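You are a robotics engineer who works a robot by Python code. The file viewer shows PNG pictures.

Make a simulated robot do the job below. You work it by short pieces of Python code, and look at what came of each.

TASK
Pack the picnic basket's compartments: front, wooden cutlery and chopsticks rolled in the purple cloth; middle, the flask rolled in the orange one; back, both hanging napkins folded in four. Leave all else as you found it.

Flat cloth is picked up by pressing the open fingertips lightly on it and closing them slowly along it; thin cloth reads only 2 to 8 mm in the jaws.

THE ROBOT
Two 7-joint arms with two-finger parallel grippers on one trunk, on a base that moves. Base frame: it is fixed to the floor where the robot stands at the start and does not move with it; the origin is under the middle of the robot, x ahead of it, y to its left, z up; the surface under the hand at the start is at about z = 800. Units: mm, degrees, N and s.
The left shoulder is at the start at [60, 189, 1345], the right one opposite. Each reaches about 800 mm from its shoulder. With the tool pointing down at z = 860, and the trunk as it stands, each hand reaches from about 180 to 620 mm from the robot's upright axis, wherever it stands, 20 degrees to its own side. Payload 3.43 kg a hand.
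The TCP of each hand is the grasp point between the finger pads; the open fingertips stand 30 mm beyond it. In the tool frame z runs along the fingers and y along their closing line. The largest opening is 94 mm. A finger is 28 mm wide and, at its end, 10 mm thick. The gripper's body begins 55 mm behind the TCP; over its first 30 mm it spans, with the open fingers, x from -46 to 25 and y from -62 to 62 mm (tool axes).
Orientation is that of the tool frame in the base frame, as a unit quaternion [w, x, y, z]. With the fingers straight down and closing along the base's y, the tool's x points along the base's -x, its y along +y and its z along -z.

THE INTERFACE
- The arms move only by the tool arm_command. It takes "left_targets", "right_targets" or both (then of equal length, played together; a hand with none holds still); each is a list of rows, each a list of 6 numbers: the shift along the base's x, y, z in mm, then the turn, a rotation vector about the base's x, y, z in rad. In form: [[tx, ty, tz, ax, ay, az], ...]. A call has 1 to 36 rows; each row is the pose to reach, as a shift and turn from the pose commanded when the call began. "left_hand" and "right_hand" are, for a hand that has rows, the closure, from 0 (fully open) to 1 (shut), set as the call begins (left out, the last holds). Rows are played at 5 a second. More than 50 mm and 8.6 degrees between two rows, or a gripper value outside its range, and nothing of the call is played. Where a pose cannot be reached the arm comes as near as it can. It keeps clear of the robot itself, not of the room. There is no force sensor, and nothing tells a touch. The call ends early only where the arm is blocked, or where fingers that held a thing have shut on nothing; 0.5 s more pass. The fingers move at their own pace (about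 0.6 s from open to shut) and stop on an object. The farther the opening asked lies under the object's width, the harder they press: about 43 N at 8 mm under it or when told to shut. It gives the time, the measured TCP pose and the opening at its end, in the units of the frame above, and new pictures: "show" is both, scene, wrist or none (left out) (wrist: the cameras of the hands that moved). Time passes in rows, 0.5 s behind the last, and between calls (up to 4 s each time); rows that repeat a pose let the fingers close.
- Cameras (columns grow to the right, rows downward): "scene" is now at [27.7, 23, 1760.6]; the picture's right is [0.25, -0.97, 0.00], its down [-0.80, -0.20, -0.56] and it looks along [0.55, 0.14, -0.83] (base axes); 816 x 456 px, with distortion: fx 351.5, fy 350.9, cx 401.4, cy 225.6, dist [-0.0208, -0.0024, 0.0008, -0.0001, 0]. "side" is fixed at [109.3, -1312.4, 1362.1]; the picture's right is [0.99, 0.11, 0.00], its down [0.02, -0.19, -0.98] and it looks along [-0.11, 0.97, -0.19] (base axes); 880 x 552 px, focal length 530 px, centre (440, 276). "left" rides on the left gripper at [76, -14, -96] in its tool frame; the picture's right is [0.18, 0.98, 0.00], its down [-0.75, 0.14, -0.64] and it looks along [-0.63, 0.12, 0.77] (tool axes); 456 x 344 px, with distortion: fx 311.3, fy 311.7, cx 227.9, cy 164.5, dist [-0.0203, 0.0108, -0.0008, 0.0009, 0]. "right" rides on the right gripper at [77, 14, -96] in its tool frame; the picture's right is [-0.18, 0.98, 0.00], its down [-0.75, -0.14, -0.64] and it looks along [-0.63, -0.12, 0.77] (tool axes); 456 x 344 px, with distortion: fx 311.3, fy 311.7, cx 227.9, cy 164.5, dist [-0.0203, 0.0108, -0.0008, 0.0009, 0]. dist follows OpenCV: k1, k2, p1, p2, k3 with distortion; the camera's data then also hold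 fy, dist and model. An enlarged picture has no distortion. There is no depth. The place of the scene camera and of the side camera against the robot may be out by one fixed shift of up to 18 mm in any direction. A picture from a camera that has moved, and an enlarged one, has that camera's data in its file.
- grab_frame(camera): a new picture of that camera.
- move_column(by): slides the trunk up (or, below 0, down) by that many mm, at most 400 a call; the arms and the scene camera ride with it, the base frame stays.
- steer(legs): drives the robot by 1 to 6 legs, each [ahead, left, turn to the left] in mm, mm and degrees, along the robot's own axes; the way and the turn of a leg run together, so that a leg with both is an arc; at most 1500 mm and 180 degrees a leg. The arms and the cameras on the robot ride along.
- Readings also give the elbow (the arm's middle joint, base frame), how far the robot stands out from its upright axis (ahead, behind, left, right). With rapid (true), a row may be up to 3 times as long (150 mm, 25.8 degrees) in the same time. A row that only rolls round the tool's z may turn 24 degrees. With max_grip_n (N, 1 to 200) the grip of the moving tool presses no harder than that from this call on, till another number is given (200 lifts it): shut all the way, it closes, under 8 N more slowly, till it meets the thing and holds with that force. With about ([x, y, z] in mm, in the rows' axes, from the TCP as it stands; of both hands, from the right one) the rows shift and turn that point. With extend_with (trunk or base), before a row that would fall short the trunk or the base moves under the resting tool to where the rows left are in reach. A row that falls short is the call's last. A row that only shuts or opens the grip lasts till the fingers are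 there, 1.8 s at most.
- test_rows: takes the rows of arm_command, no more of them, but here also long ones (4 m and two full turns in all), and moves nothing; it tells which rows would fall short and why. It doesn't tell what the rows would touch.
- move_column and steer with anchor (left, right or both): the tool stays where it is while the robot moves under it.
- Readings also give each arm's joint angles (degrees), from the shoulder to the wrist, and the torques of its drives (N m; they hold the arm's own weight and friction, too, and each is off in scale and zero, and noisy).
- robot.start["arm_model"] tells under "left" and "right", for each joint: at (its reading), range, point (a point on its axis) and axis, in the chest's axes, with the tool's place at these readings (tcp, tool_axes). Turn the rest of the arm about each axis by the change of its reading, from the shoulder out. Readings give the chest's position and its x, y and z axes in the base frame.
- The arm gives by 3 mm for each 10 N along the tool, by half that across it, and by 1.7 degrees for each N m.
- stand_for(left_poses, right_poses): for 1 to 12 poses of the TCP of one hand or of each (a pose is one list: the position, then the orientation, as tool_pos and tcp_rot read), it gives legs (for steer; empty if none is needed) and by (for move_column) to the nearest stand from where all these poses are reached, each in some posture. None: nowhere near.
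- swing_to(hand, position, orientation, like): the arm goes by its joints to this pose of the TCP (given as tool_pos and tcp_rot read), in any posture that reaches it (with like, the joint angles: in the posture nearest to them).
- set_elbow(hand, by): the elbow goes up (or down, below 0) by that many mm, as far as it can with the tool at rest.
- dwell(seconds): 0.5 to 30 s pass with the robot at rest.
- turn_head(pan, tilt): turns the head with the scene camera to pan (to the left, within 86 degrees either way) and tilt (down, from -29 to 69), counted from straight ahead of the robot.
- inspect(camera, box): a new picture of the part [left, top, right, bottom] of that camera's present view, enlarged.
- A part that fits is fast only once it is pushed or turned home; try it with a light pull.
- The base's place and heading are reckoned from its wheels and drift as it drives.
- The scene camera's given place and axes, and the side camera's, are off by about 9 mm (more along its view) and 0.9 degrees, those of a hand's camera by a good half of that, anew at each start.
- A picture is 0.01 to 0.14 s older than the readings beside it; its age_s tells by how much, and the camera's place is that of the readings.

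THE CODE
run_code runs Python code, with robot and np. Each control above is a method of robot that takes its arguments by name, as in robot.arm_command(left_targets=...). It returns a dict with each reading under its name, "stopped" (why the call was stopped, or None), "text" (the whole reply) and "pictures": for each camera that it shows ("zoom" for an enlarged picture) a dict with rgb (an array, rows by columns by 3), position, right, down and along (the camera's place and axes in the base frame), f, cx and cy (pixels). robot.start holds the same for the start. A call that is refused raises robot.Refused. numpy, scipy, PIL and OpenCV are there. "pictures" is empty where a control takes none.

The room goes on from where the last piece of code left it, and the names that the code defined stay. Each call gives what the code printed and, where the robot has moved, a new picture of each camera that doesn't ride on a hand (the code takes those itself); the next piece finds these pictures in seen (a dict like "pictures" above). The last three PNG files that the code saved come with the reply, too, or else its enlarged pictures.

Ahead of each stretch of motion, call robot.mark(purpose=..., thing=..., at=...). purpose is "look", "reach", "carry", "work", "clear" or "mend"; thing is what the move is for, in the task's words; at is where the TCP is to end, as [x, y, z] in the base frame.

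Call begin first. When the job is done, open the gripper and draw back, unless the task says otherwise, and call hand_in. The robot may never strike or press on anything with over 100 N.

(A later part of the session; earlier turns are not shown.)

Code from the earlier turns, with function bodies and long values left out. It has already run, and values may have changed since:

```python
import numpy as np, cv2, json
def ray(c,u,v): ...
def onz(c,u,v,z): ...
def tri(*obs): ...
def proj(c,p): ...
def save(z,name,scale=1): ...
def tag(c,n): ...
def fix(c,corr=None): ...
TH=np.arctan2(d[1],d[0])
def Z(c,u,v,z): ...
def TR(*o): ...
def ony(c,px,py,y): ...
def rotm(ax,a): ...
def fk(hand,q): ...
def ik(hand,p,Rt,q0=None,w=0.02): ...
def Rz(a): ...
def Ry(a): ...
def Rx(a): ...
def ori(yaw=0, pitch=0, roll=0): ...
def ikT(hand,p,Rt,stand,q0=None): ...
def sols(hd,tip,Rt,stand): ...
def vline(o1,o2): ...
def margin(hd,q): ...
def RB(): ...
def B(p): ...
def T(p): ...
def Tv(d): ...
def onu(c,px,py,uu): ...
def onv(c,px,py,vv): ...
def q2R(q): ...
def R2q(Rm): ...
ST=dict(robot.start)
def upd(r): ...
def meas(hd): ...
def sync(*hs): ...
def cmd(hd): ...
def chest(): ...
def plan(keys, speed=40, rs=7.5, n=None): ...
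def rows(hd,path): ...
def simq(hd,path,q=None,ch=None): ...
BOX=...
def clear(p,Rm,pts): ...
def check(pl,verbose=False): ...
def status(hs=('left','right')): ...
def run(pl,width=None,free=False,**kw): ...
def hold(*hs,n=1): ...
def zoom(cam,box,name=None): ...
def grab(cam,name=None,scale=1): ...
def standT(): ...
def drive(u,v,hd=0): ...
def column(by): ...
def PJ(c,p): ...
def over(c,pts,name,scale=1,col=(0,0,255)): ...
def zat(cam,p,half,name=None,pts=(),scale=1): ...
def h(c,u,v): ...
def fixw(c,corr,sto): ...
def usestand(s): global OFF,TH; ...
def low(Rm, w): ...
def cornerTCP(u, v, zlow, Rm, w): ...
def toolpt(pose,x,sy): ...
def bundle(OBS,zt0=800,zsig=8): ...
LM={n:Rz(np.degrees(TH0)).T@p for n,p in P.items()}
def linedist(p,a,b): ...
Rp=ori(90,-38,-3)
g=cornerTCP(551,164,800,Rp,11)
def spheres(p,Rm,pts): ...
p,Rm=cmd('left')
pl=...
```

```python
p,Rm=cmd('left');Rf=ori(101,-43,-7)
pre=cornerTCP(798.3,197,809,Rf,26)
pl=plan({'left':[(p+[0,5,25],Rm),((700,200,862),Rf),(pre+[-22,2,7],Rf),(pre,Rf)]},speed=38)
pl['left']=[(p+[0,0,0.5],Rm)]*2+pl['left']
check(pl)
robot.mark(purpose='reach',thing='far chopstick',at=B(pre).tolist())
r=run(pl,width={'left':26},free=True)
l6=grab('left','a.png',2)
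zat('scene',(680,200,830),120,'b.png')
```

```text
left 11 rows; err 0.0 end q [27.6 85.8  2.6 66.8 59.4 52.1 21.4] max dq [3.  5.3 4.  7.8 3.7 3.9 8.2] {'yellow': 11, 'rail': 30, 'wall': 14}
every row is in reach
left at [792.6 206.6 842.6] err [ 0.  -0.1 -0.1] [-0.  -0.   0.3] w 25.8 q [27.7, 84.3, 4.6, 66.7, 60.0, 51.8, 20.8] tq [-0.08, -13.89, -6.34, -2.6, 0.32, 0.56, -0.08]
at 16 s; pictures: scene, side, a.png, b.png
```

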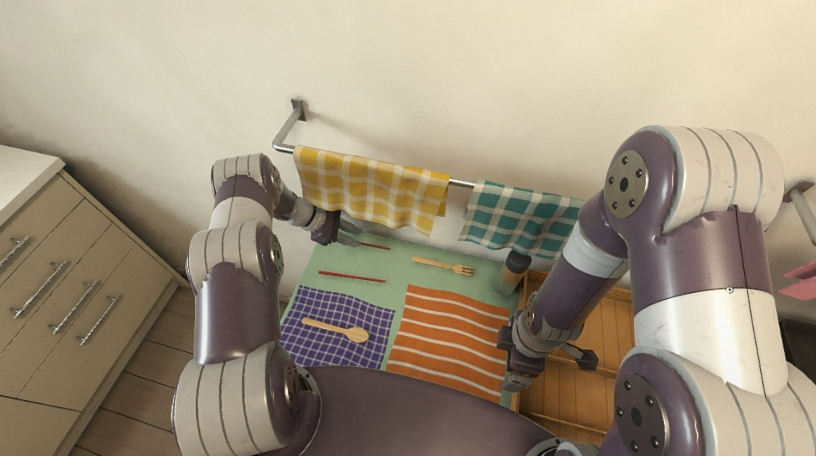

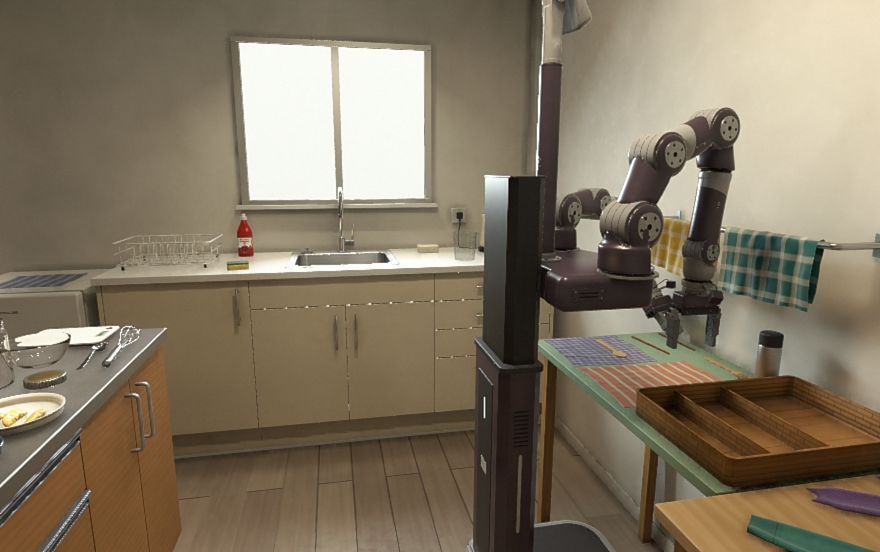

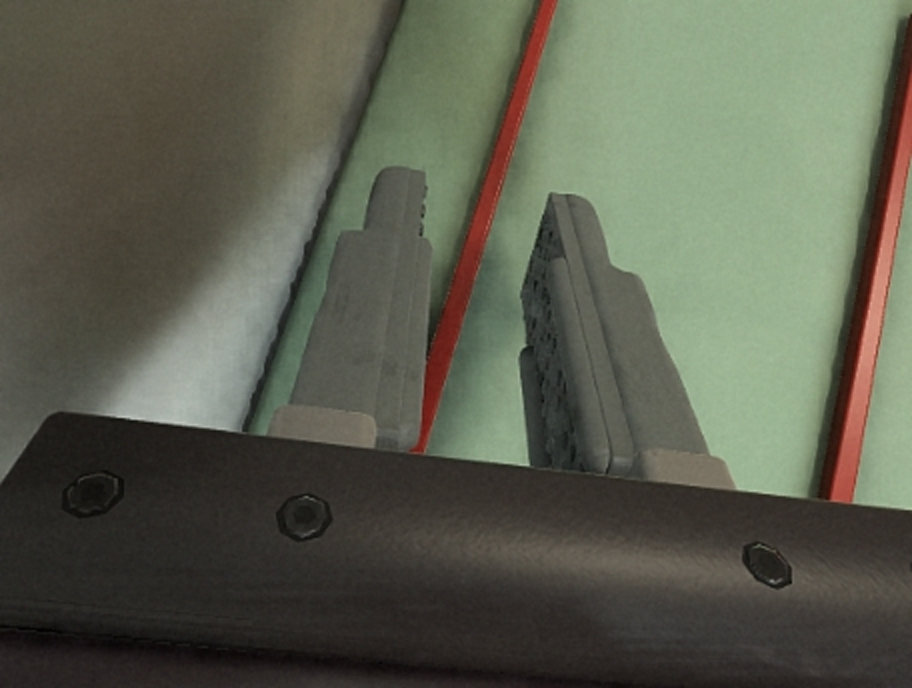

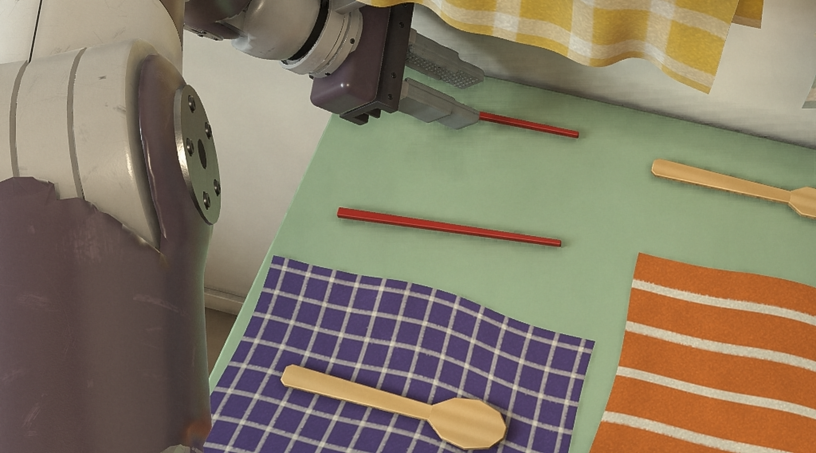

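```python
a=Z(*h(l6,545,5),801);b=Z(*h(l6,440,365),801);print(a,b)
uc=np.interp(197,[a[1],b[1]],[a[0],b[0]])
Rf=ori(99,-43,-6)
g=cornerTCP(uc,197,795.4,Rf,26);print(uc)
pl=plan({'left':[(g,Rf)]},speed=10)
r=run(pl)
if (meas('left')[0]-cmd('left')[0])[2]<2.5:
    r=run({'left':[(g+[0,0,-1.5],Rf)]*2},width={'left':0},max_grip_n=20)
l7=grab('left','a.png',2)
```

```text
[801.8 117.2 801. ] [797.6 218.2 801. ]
798.5232191712444
left at [793.4 207.6 829. ] err [-0.2  0.6  0.3] [ 0.3 -0.2  0.1] w 25.8 q [27.4, 88.7, 2.9, 61.7, 56.1, 53.8, 23.9] tq [-0.57, -14.09, -6.37, -2.58, 0.37, 0.57, -0.09]
left at [793.5 207.5 827.7] err [-0.1  0.6  0.5] [0.1 0.1 0. ] w 9.9 q [27.4, 89.1, 2.8, 61.2, 55.9, 54.1, 24.3] tq [-0.73, -13.4, -6.51, -3.05, 0.35, 0.58, -0.01]
at 18 s; pictures: scene, side, a.png
```

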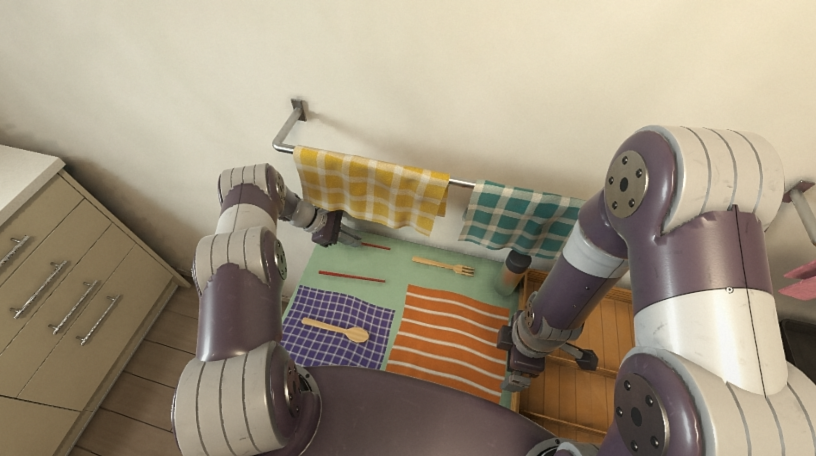

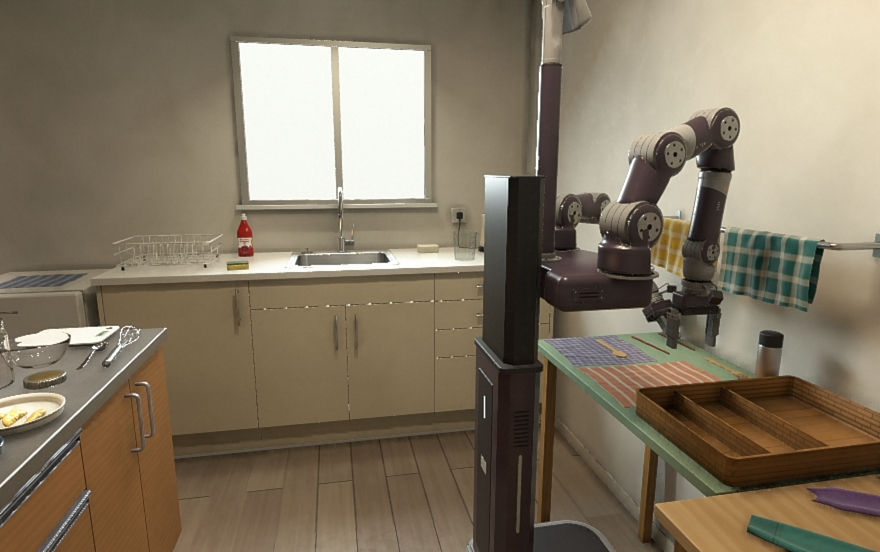

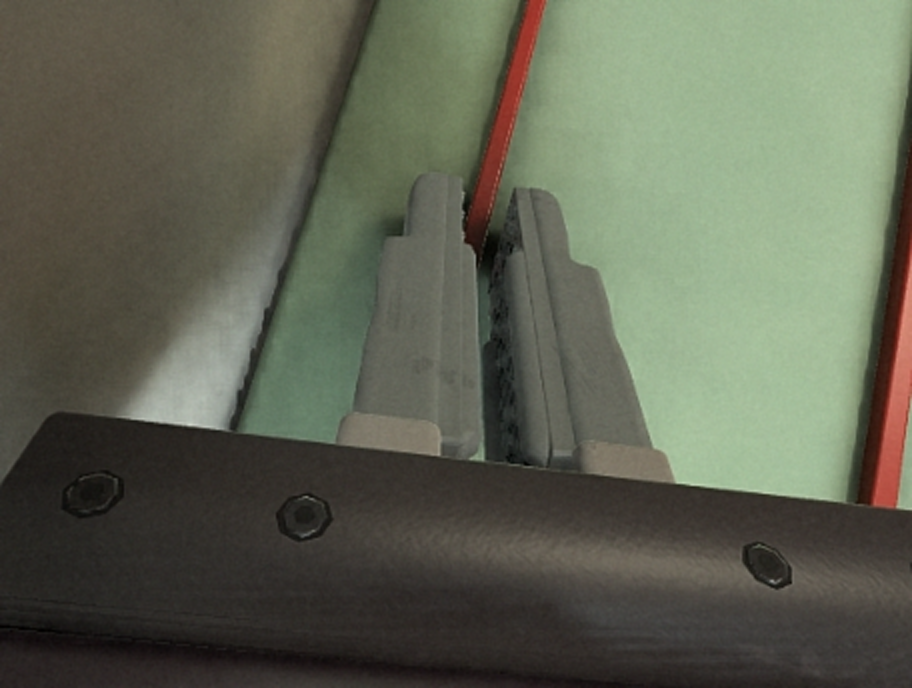

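```python
r=robot.grab_frame(camera='left');print(r['text'])
z=zoom('left',[180,60,300,150]);save(z,'a.png',2)
```

```text
taken
at 18 s; pictures: a.png
```

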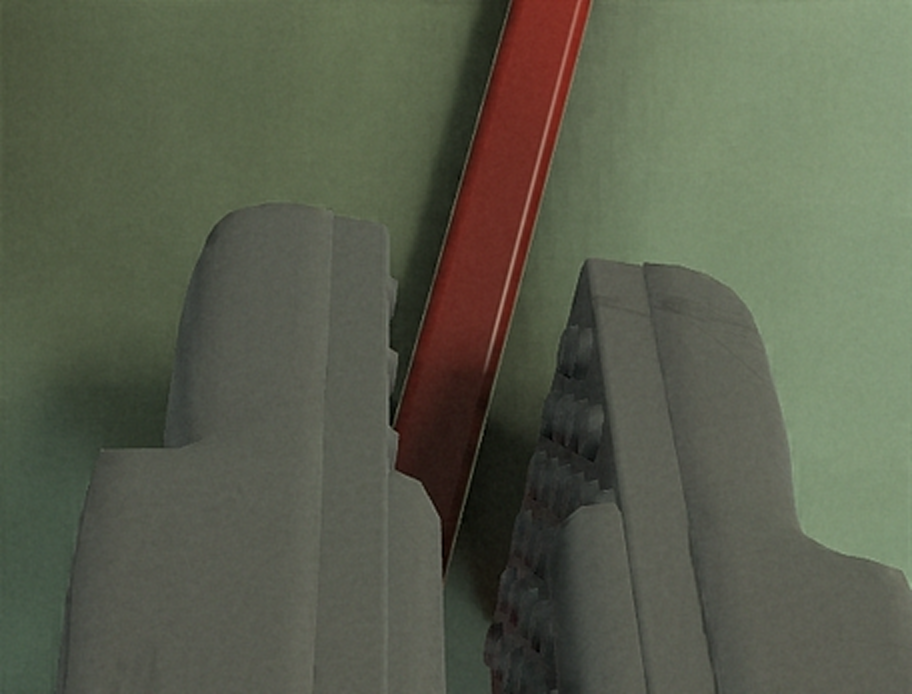

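```python
r=run(hold('left'),width={'left':0})
print(r['text'])
z=zoom('left',[180,60,300,150]);save(z,'a.png',2)
```

```text
left at [793.7 207.1 827.7] err [0.  0.1 0.5] [ 0.1 -0.4  0. ] w 4.6 q [27.4, 89.0, 2.9, 61.3, 56.3, 53.9, 23.7] tq [-0.47, -13.43, -6.44, -2.67, 0.29, 0.6, -0.04]
clock: 19.0
left_tool_pos: [687.5, 445.1, 827.7]
left_tcp_rot: [0.146, 0.783, -0.501, 0.339]
left_width: 4.6
left_joint angles: [27.4, 89.0, 2.9, 61.3, 56.3, 53.9, 23.7]
left_joint torques: [-0.47, -13.43, -6.44, -2.67, 0.29, 0.6, -0.04]
left_elbow: [499.8, 451.0, 1204.1]
right_tool_pos: [584.1, -29.8, 969.5]
right_tcp_rot: [0.002, 0.81, -0.587, 0.0]
right_width: 93.9
right_joint angles: [-10.6, 21.3, 35.2, 130.0, 0.3, -6.5, -79.7]
right_joint torques: [0.05, -8.86, -5.77, -0.36, -0.02, 0.07, 0.01]
right_elbow: [579.9, -32.9, 1447.9]
left joints allow a turn about the tool's z of: [190.0, -140.0]
trunk travel left (down, up): [-812.0, 178.0]
robot x, y, heading: [281.0, 26.4, 18.0]
stands out: [560.0, 260.0, 460.0, 260.0]
chest position: [282.3, 29.2, 1241.2]
chest axes: [[0.9505, 0.3106, -0.0017], [-0.3106, 0.9505, -0.0009], [0.0013, 0.0014, 1.0]]
head pan, tilt: [14.3, 55.7]
at 19 s; pictures: scene, side, a.png
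```

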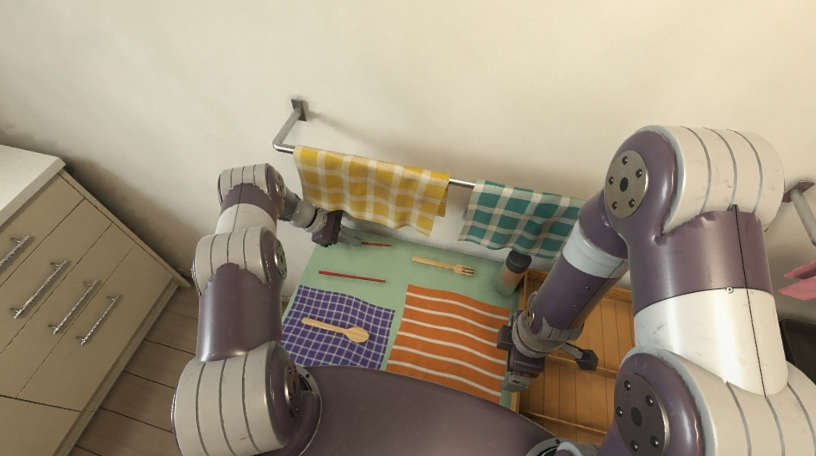

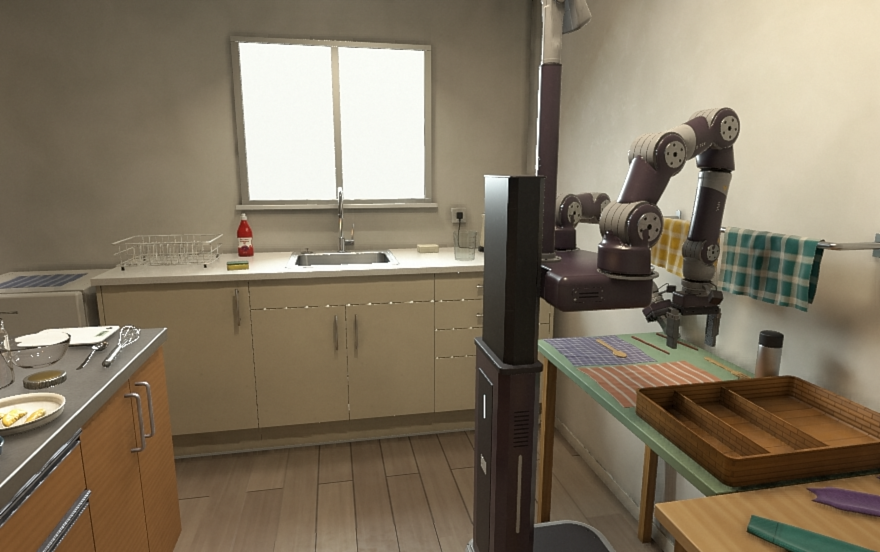

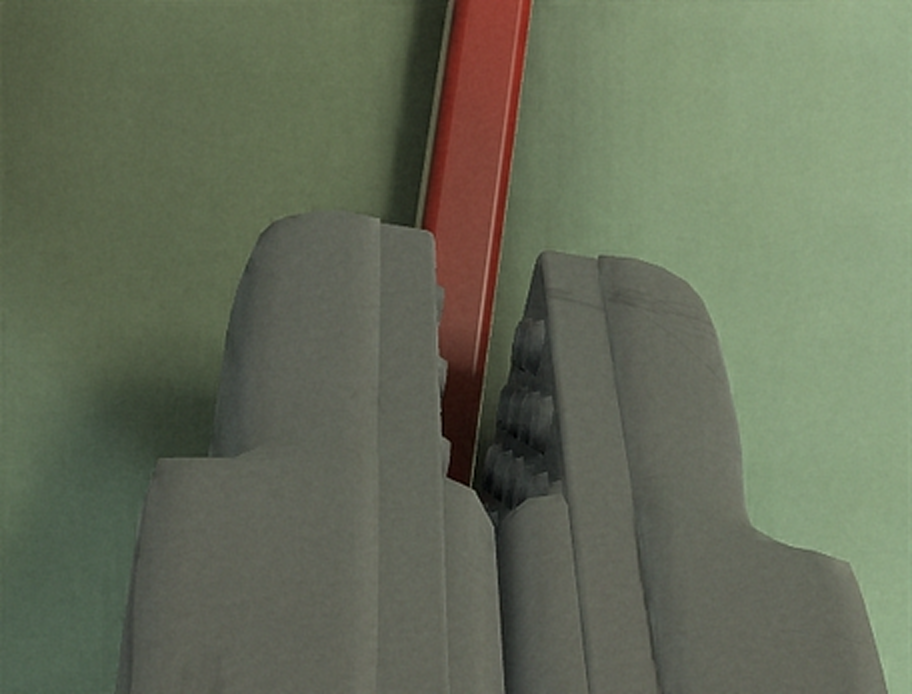

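```python
p,Rm=cmd('left');Rp=ori(89,-43,-3)
g=cornerTCP(562,177,805.5,Rp,5)
robot.mark(purpose='carry',thing='far chopstick',at=B(g).tolist())
pl=plan({'left':[(p+[-10,0,18],Rm),((p+g)/2+[0,0,32],ori(94,-43,-4)),(g+[6,0,16],Rp),(g,Rp)]},speed=34)
check(pl)
r=run(pl)
l8=grab('left','a.png',2)
s=zat('scene',(551,170,800),90,'b.png')
```

```text
left 9 rows; err 0.0 end q [ 42.8  68.   24.4  96.7  58.2  37.7 -15.8] max dq [2.9 5.1 3.5 7.3 0.8 2.9 6.6] {'yellow': 13, 'rail': 30, 'wall': 19, 'table': 58}
every row is in reach
left at [560.6 187.5 837.4] err [ 0.1 -0.1  0.2] [ 0.1 -0.1  0.1] w 4.6 q [42.9, 69.5, 21.6, 99.0, 59.8, 37.1, -17.6] tq [-0.29, -10.63, -4.03, 0.58, 0.02, 0.66, -0.06]
at 21 s; pictures: scene, side, a.png, b.png
```

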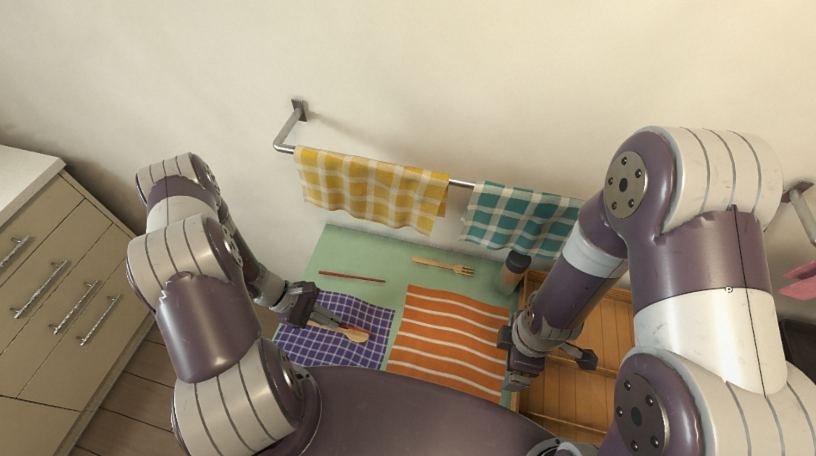

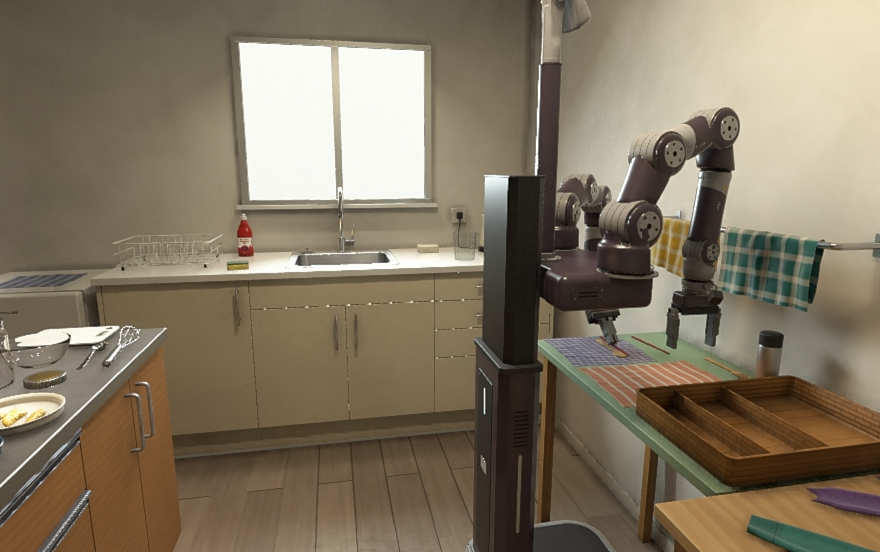

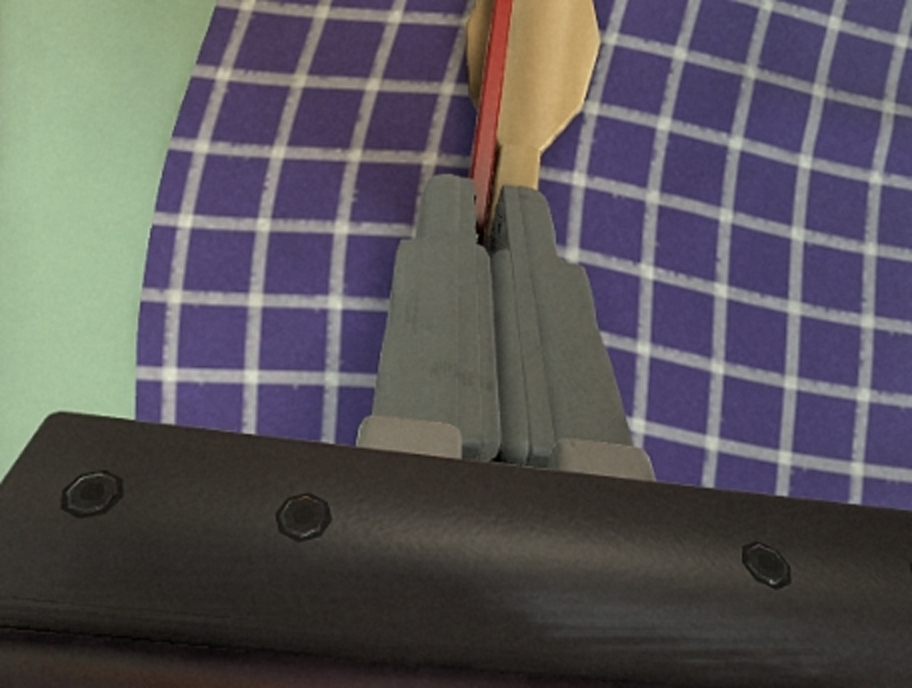

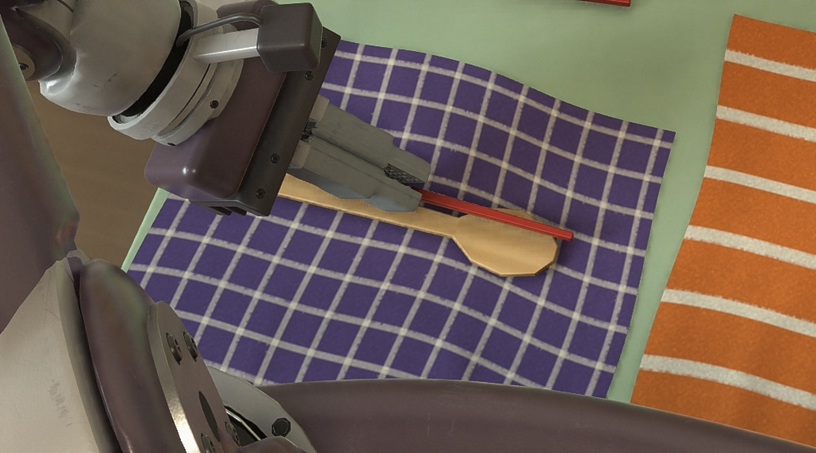

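```python
p,Rm=cmd('left');Rf=ori(96,-40,-1)
g=cornerTCP(692.5,181,796,Rf,26)
pl=plan({'left':[(p+[4,3,18],Rm),((p+g)/2+[0,0,30],Rf),(g+[-3,0,18],Rf),(g,Rf)]},speed=28)
pl['left']=[(p+[0,0,0.3],Rm)]*2+pl['left']
check(pl)
robot.mark(purpose='reach',thing='near chopstick',at=B(g).tolist())
r=run(pl,width={'left':26})
l9=grab('left','a.png',2)
s=zat('scene',(600,170,800),100,'b.png')
```

```text
left 9 rows; err 0.0 end q [30.  77.6 10.2 83.8 59.  43.8  9.6] max dq [3.9 4.  3.1 5.7 3.1 2.2 6.6] {'yellow': 35, 'rail': 48, 'table': 52}
every row is in reach
left at [691.3 190.2 828.7] err [0.3 0.4 0.7] [-0.2 -0.1 -0.3] w 25.8 q [30.1, 76.8, 11.5, 83.3, 58.8, 44.0, 9.5] tq [0.11, -12.73, -5.18, -1.16, 0.16, 0.62, -0.07]
at 24 s; pictures: scene, side, a.png, b.png
```

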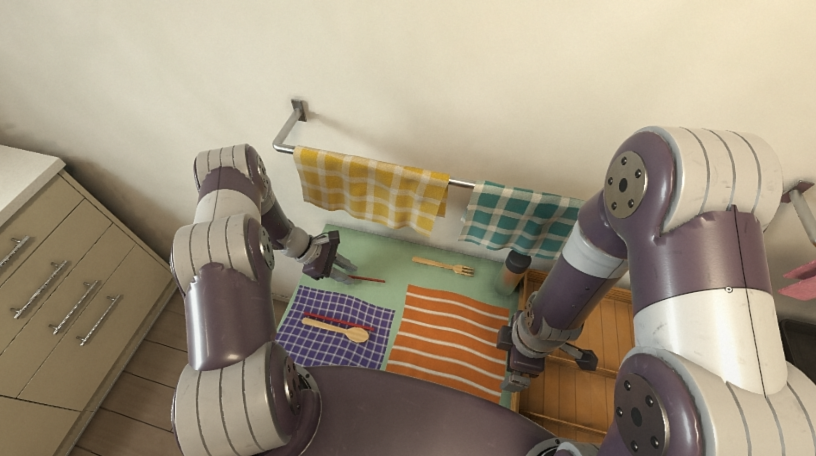

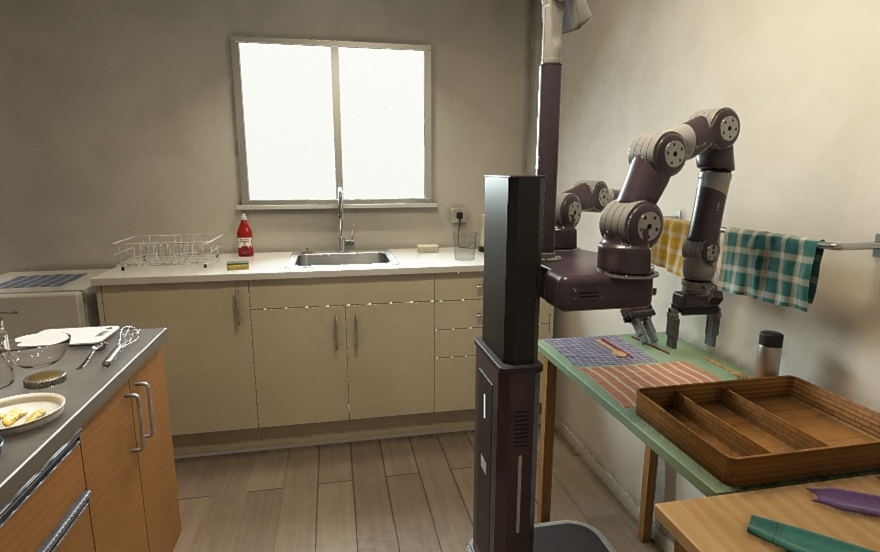

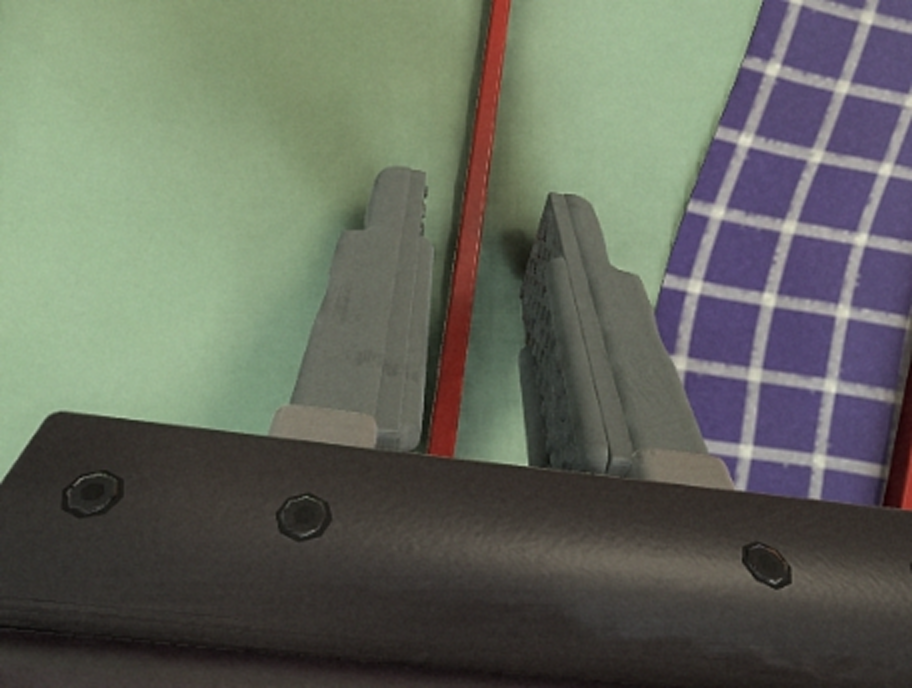

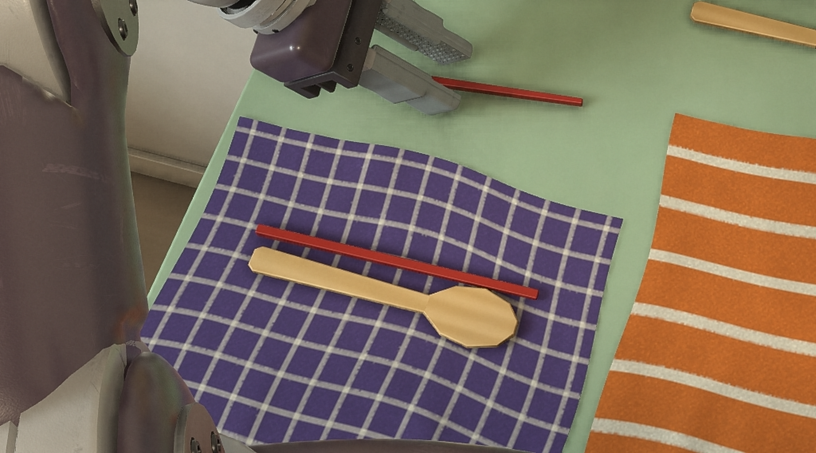

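```python
print(Z(s,258,230,807),Z(s,537,293,807),Z(s,249,259,807),Z(s,517,325,807))
p,Rm=cmd('left')
r=run({'left':[(p+[0.8,0,-1.2],Rm)]*4},width={'left':0})
assert 3<ST['left_width']<8
p,Rm=cmd('left');Rp=ori(89,-40,-1)
g=cornerTCP(561,170,806,Rp,5)
robot.mark(purpose='carry',thing='near chopstick',at=B(g).tolist())
pl=plan({'left':[(p+[-5,0,18],Rm),((p+g)/2+[0,0,28],ori(92,-40,-1)),(g+[4,0,14],Rp),(g,Rp)]},speed=28)
r=run(pl)
l8=grab('left','a.png',2)
s=zat('scene',(551,170,800),90,'b.png')
```

```text
[571.6 258.4 807. ] [577.3  80.9 807. ] [553.3 256.3 807. ] [556.   86.8 807. ]
left at [691.5 190.1 828.2] err [-0.3  0.3  1.4] [ 0.1 -0.3  0.2] w 4.6 q [30.1, 76.7, 11.7, 83.4, 59.5, 43.6, 9.0] tq [0.17, -11.69, -5.13, -1.65, 0.15, 0.1, -0.09]
left at [560.2 179.  838.1] err [-0.4  0.1  0.2] [-0.2 -0.3  0. ] w 4.6 q [39.9, 66.0, 25.6, 99.0, 62.6, 34.3, -16.8] tq [-0.51, -10.68, -3.98, 0.71, 0.0, 0.61, -0.09]
at 27 s; pictures: scene, side, a.png, b.png
```

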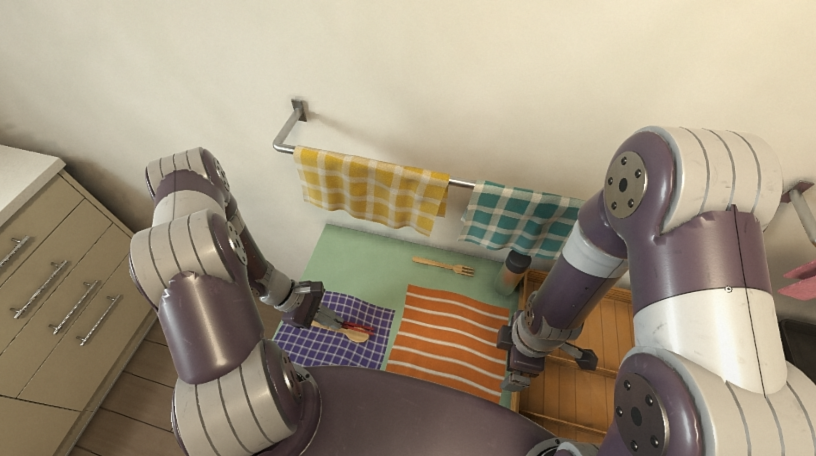

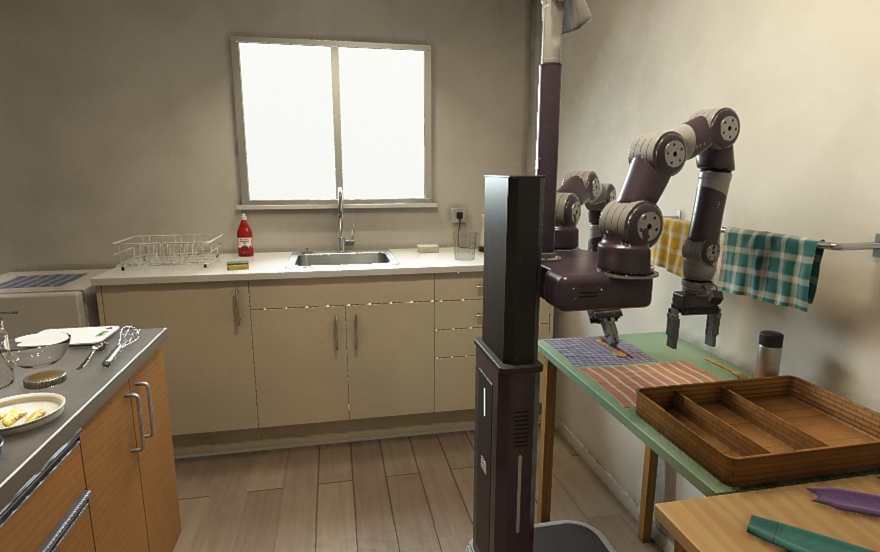

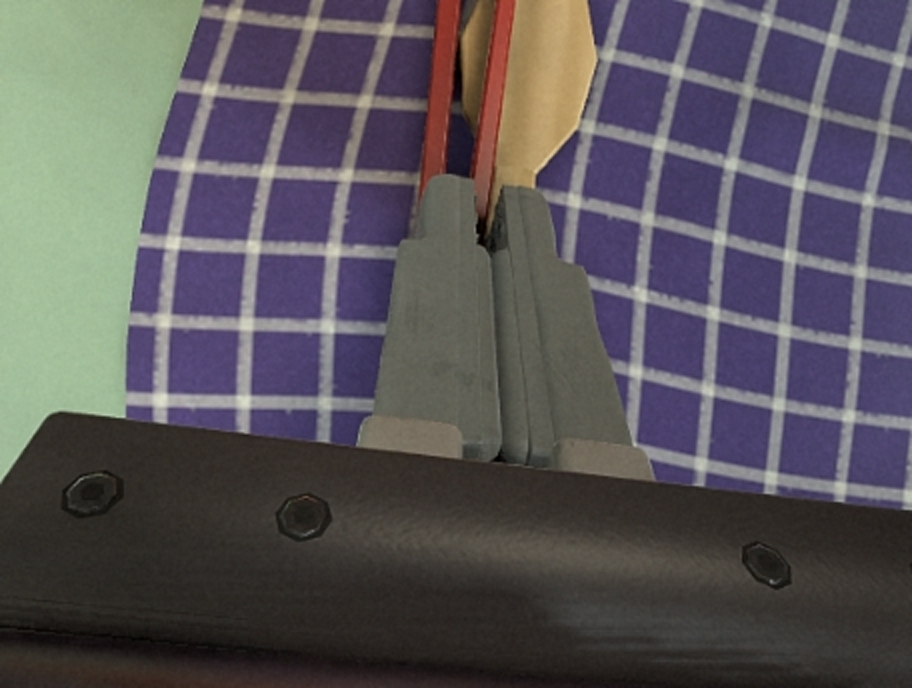

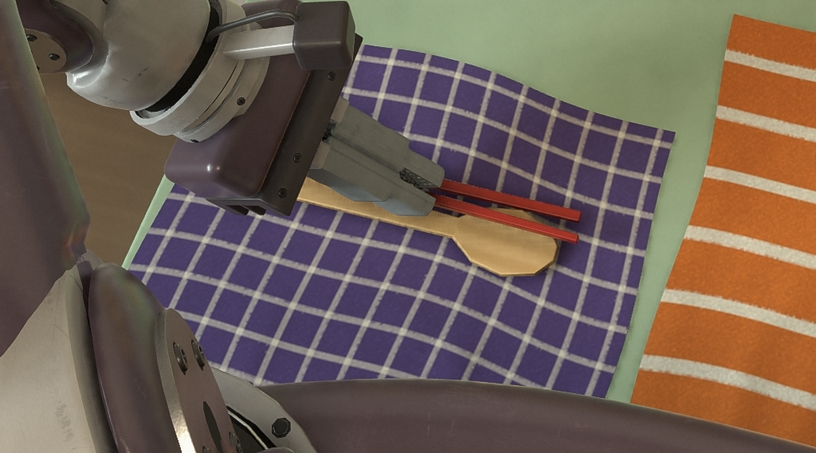

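```python
p,Rm=cmd('left')
pl=plan({'left':[(p+[0,3,20],Rm),((590,130,885),ori(94,-46,-3))]},speed=30)
pl['left']=[(p+[0,0,0.3],Rm)]*2+pl['left']
robot.mark(purpose='clear',thing='near chopstick',at=B((590,130,885)).tolist())
r=run(pl,width={'left':15},free=True)
s=zat('scene',(551,170,800),90,'b.png')
def evalstand(stand,poses):
    print(stand)
    for n,hd,p,Rt,q0 in poses:
        q,e=ikT(hd,p,Rt,stand,q0);pts=fk(hd,q)[2]+stand
        print('   ',n,q,round(e,1),{k:int(v) for k,v in clear(np.array(p,float),Rt,pts).items() if v<40})
ql=[0,75,10,70,70,40,20];qr=[-20,60,10,80,0,20,-60]
Rf=ori(98,-52,-5)
poses=[('fork','left',cornerTCP(789,-54,796,Rf,20),Rf,ql),('fork hi','left',cornerTCP(785,-54,815,Rf,20),Rf,ql),('pfL','left',(615,280,828),ori(90),[10,60,10,80,0,20,70]),('pfR','right',(615,60,828),ori(90),qr),
 ('pnL','left',(400,285,828),ori(90),[10,60,10,80,0,-20,70]),('pnR','right',(400,65,828),ori(90),qr),('relR','right',(675,65,835),ori(90),qr),('relL','left',(675,285,835),ori(90),[10,60,10,80,0,20,70]),('bask','right',(427,-403,845),ori(90),qr)]
for st in [(150,0,1180),(140,20,1200),(160,-10,1240)]: evalstand(np.array(st),poses)
```

```text
left at [589.8 130.2 886.1] err [-0.2  0.2  1.1] [ 0.   0.1 -0. ] w 14.4 q [32.7, 57.9, 28.8, 104.2, 74.9, 42.2, -18.9] tq [-0.68, -9.5, -4.35, 0.22, 0.0, 0.79, 0.0]
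[ 150    0 1180]
    fork [ -7.3 107.3 -12.   30.9  65.4  55.   61.9] 1.2 {'yellow': 17, 'wall': 18, 'table': 35}
    fork hi [-7.3 97.  -5.3 39.1 68.5 53.3 56.7] 0.0 {'yellow': -2, 'wall': 22}
    pfL [12.8 58.2 14.7 88.4  0.1 18.8 77.2] 0.0 {}
    pfR [-31.6  67.4   8.1  73.9   0.   30.7 -58.4] 0.0 {}
    pnL [ 26.9  46.   29.  125.5  -0.  -20.5  63.1] 0.0 {}
    pnR [-53.1  50.2  20.  109.7  11.3   0.2 -48.2] 0.0 {}
    relR [-28.6  78.1   0.8  57.   -0.   44.2 -61.4] 0.0 {'yellow': 4}
    relL [11.7 66.2  8.2 74.7  0.  30.9 78.2] 0.0 {'yellow': 8}
    bask [ 44.4  43.7  25.1 111.2 -37.2   0.1 -97.2] 0.0 {'basket': 31}
[ 140   20 1200]
    fork [ -9.4 114.1 -12.3  19.7  63.3  54.2  68. ] 15.6 {'yellow': 24, 'wall': 18, 'table': 35}
    fork hi [ -9.4 111.1 -12.3  22.7  63.2  55.   68. ] 6.2 {'yellow': 8, 'wall': 22}
    pfL [ 9.8 62.2 14.4 84.8  0.1 18.7 80.1] 0.0 {}
    pfR [-28.9  70.3   8.3  71.9  -0.   29.5 -61.1] 0.0 {}
    pnL [ 20.9  49.8  30.1 122.   -0.  -21.8  69.1] 0.0 {}
    pnR [-49.4  50.9  25.5 106.1  -0.4  -2.3 -40.2] 0.0 {}
    relR [-26.2  81.6   0.4  54.5  -0.   43.6 -63.8] 0.0 {'yellow': 4}
    relL [ 9.2 70.5  7.4 70.7  0.  31.4 80.8] 0.0 {'yellow': 8}
    bask [ 45.7  56.2  10.2 113.5 -37.6   0.1 -98.1] 0.0 {'basket': 31}
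[ 160  -10 1240]
    fork [ -6.5 118.4 -12.3  19.7  65.1  54.7  62. ] 12.3 {'yellow': 18, 'wall': 18, 'table': 35}
    fork hi [ -6.4 114.1 -12.2  25.5  65.9  55.   60.2] 2.4 {'yellow': 1, 'wall': 22}
    pfL [14.4 67.3 15.9 82.4  0.1 14.4 75.5] 0.0 {}
    pfR [-33.2  77.1   7.9  67.    0.   28.  -56.8] 0.0 {}
    pnL [ 30.6  57.4  32.2 115.4   0.  -24.9  59.4] 0.0 {}
    pnR [-55.6  59.   25.   98.6  -0.5  -2.4 -33.9] 0.0 {}
    relR [-30.1  88.6  -0.5  49.4  -0.   42.7 -59.9] 0.0 {'yellow': 4}
    relL [13.2 74.9  8.7 69.4  0.  27.  76.8] 0.0 {'yellow': 8}
    bask [  44.4   53.8   28.   105.4    0.4   -7.1 -134.7] 0.0 {'basket': 31}
at 29 s; pictures: scene, side, b.png
```

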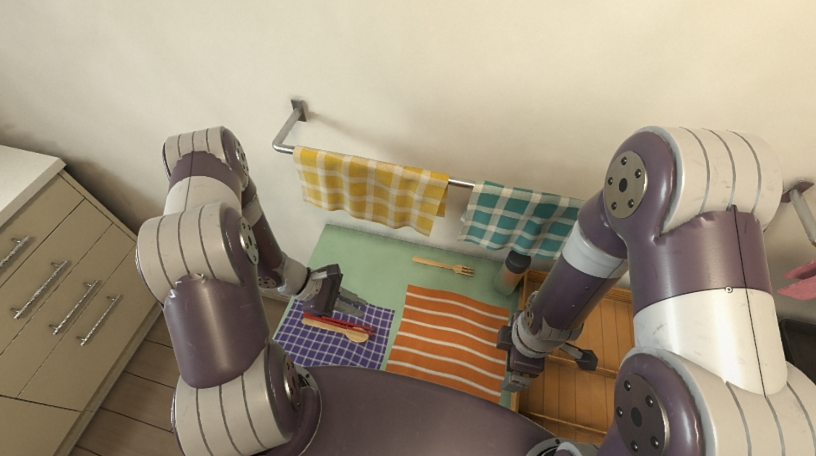

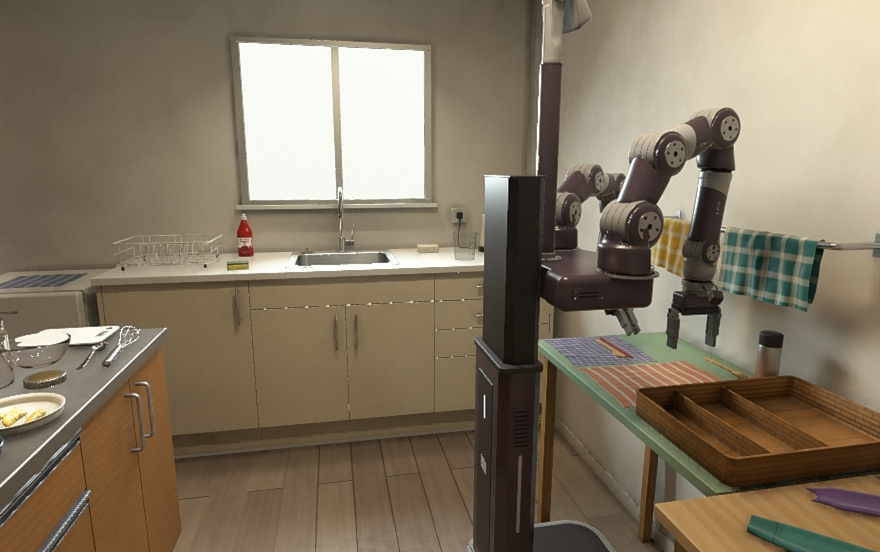

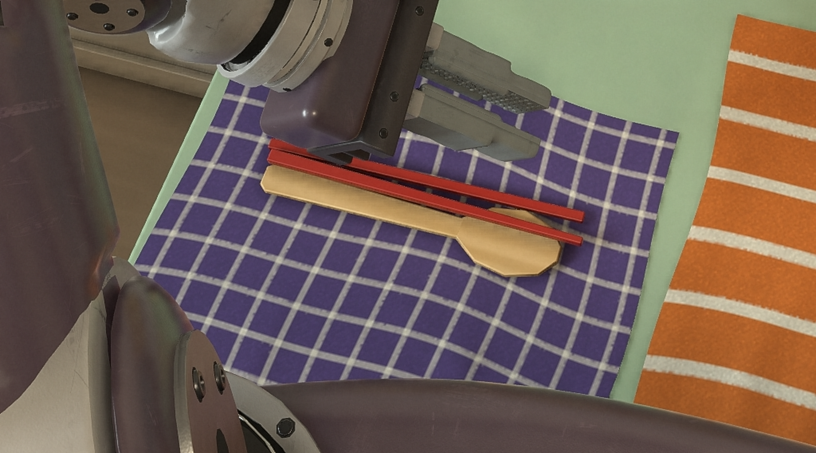

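```python
def drive(u,v,hd=0,**kw):
    x,y,hh=ST['robot x, y, heading'];d=B([u,v,0])-[x,y,0];d[2]=0;turn=np.degrees(TH)+hd-hh;a=np.radians(turn)
    if abs(turn)<0.6: turn=0;a=0
    l=Rz(-(hh+turn/2))@d/(np.sinc(a/2/np.pi))
    r=robot.steer(legs=[[float(l[0]),float(l[1]),float(turn)]],**kw);upd(r);sync()
    print(r['stopped'],'stand',standT());return r
def column(by,**kw):
    r=robot.move_column(by=by,**kw);upd(r);sync();print(r['stopped'],ST['chest position'])
robot.mark(purpose='reach',thing='wooden fork',at=B((785,-45,830)).tolist())
print(standT())
drive(162,-10,anchor='left')
column(1170-ST['chest position'][2],anchor='both')
status()
s2=zat('scene',(720,50,802),130,'a.png',LM.values());s2['st']=2
l10=grab('left');over(l10,LM.values(),'b.png',2)
```

```text
(array([276.4, -63.2]), np.float64(-0.26787457328309827))
None stand (array([166.7,  -7.3]), np.float64(-0.16787457328309685))
None [162.0, 43.5, 1215.6]
left at [595.4 127.4 885.9] err [0. 0. 0.] [0. 0. 0.] w 14.4 q [15.5, 57.4, 22.7, 93.4, 75.5, 47.3, 4.5] tq [-0.38, -11.47, -5.8, -1.35, 0.1, 0.76, -0.03]
right at [ 436.4 -160.5  970.5] err [0. 0. 0.] [0. 0. 0.] w 93.9 q [-10.7, 14.3, 35.1, 131.5, 0.9, -0.8, -80.2] tq [-0.11, -7.86, -5.88, -0.95, 0.02, 0.01, 0.05]
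at 34 s; pictures: scene, side, a.png, b.png
```

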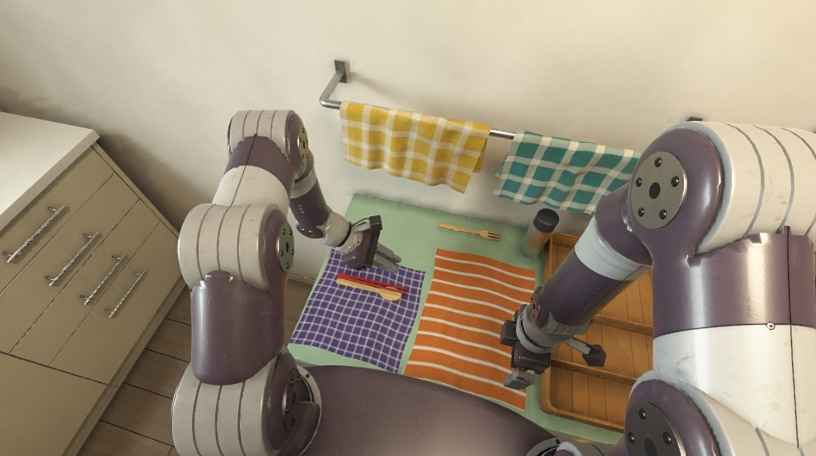

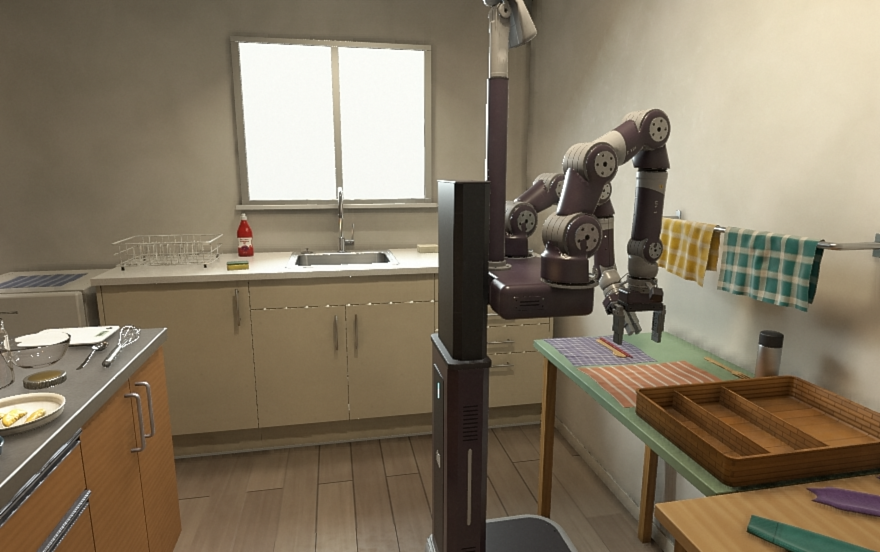

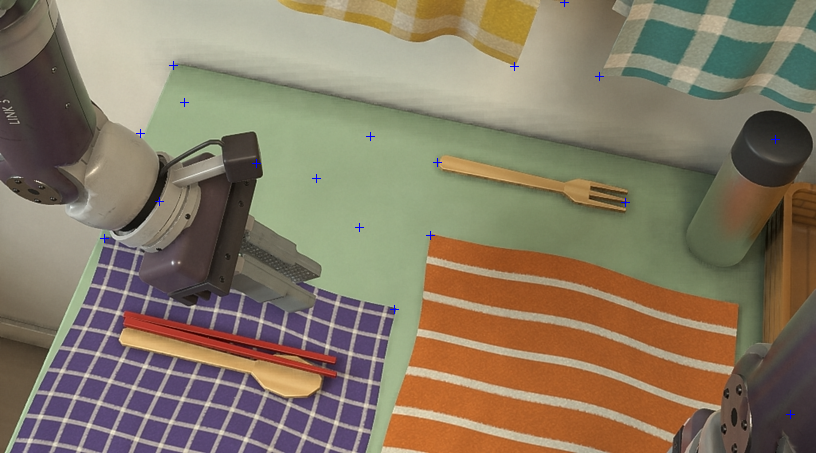

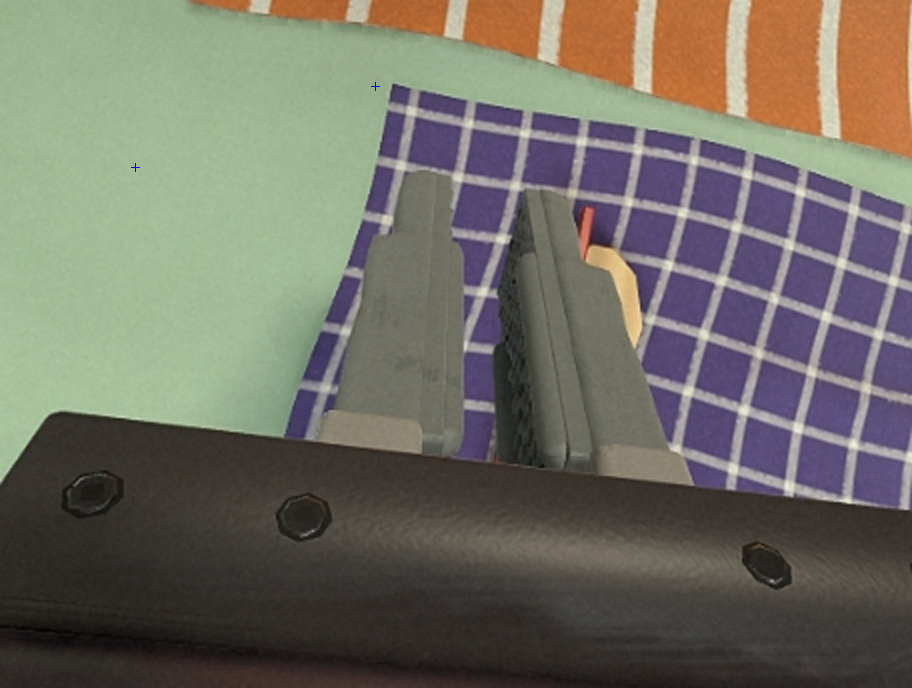

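```python
p,Rm=cmd('left')
for Rf in [ori(100,-52,-5),ori(103,-52,-5),ori(106,-53,-5)]:
    pre=cornerTCP(787,-54,808,Rf,30);g=cornerTCP(787,-54,795,Rf,30)
    pl=plan({'left':[((700,10,858),Rf),(pre+[-22,3,5],Rf),(pre,Rf),(g,Rf)]},speed=38)
    check(pl)
```

```text
left 9 rows; err 0.0 end q [ -6.4 102.2  -3.7  38.1  73.5  50.5  50.2] max dq [ 4.2 10.2  7.  12.6  7.9  1.8 12.2] {'yellow': -1, 'wall': 23, 'table': 35}
every row is in reach
left 9 rows; err 0.0 end q [-6.8 98.4 -1.1 42.9 78.7 47.4 46.1] max dq [ 4.2  9.1  6.5 11.1  7.8  1.4 11.5] {'yellow': 0, 'wall': 26, 'table': 35}
every row is in reach
left 9 rows; err 0.0 end q [-7.  96.   1.1 46.2 84.7 45.7 41.7] max dq [ 4.2  8.4  6.2 10.   7.5  1.8 10.9] {'yellow': 5, 'wall': 31, 'table': 33}
every row is in reach
at 34 s; pictures: scene, side
```

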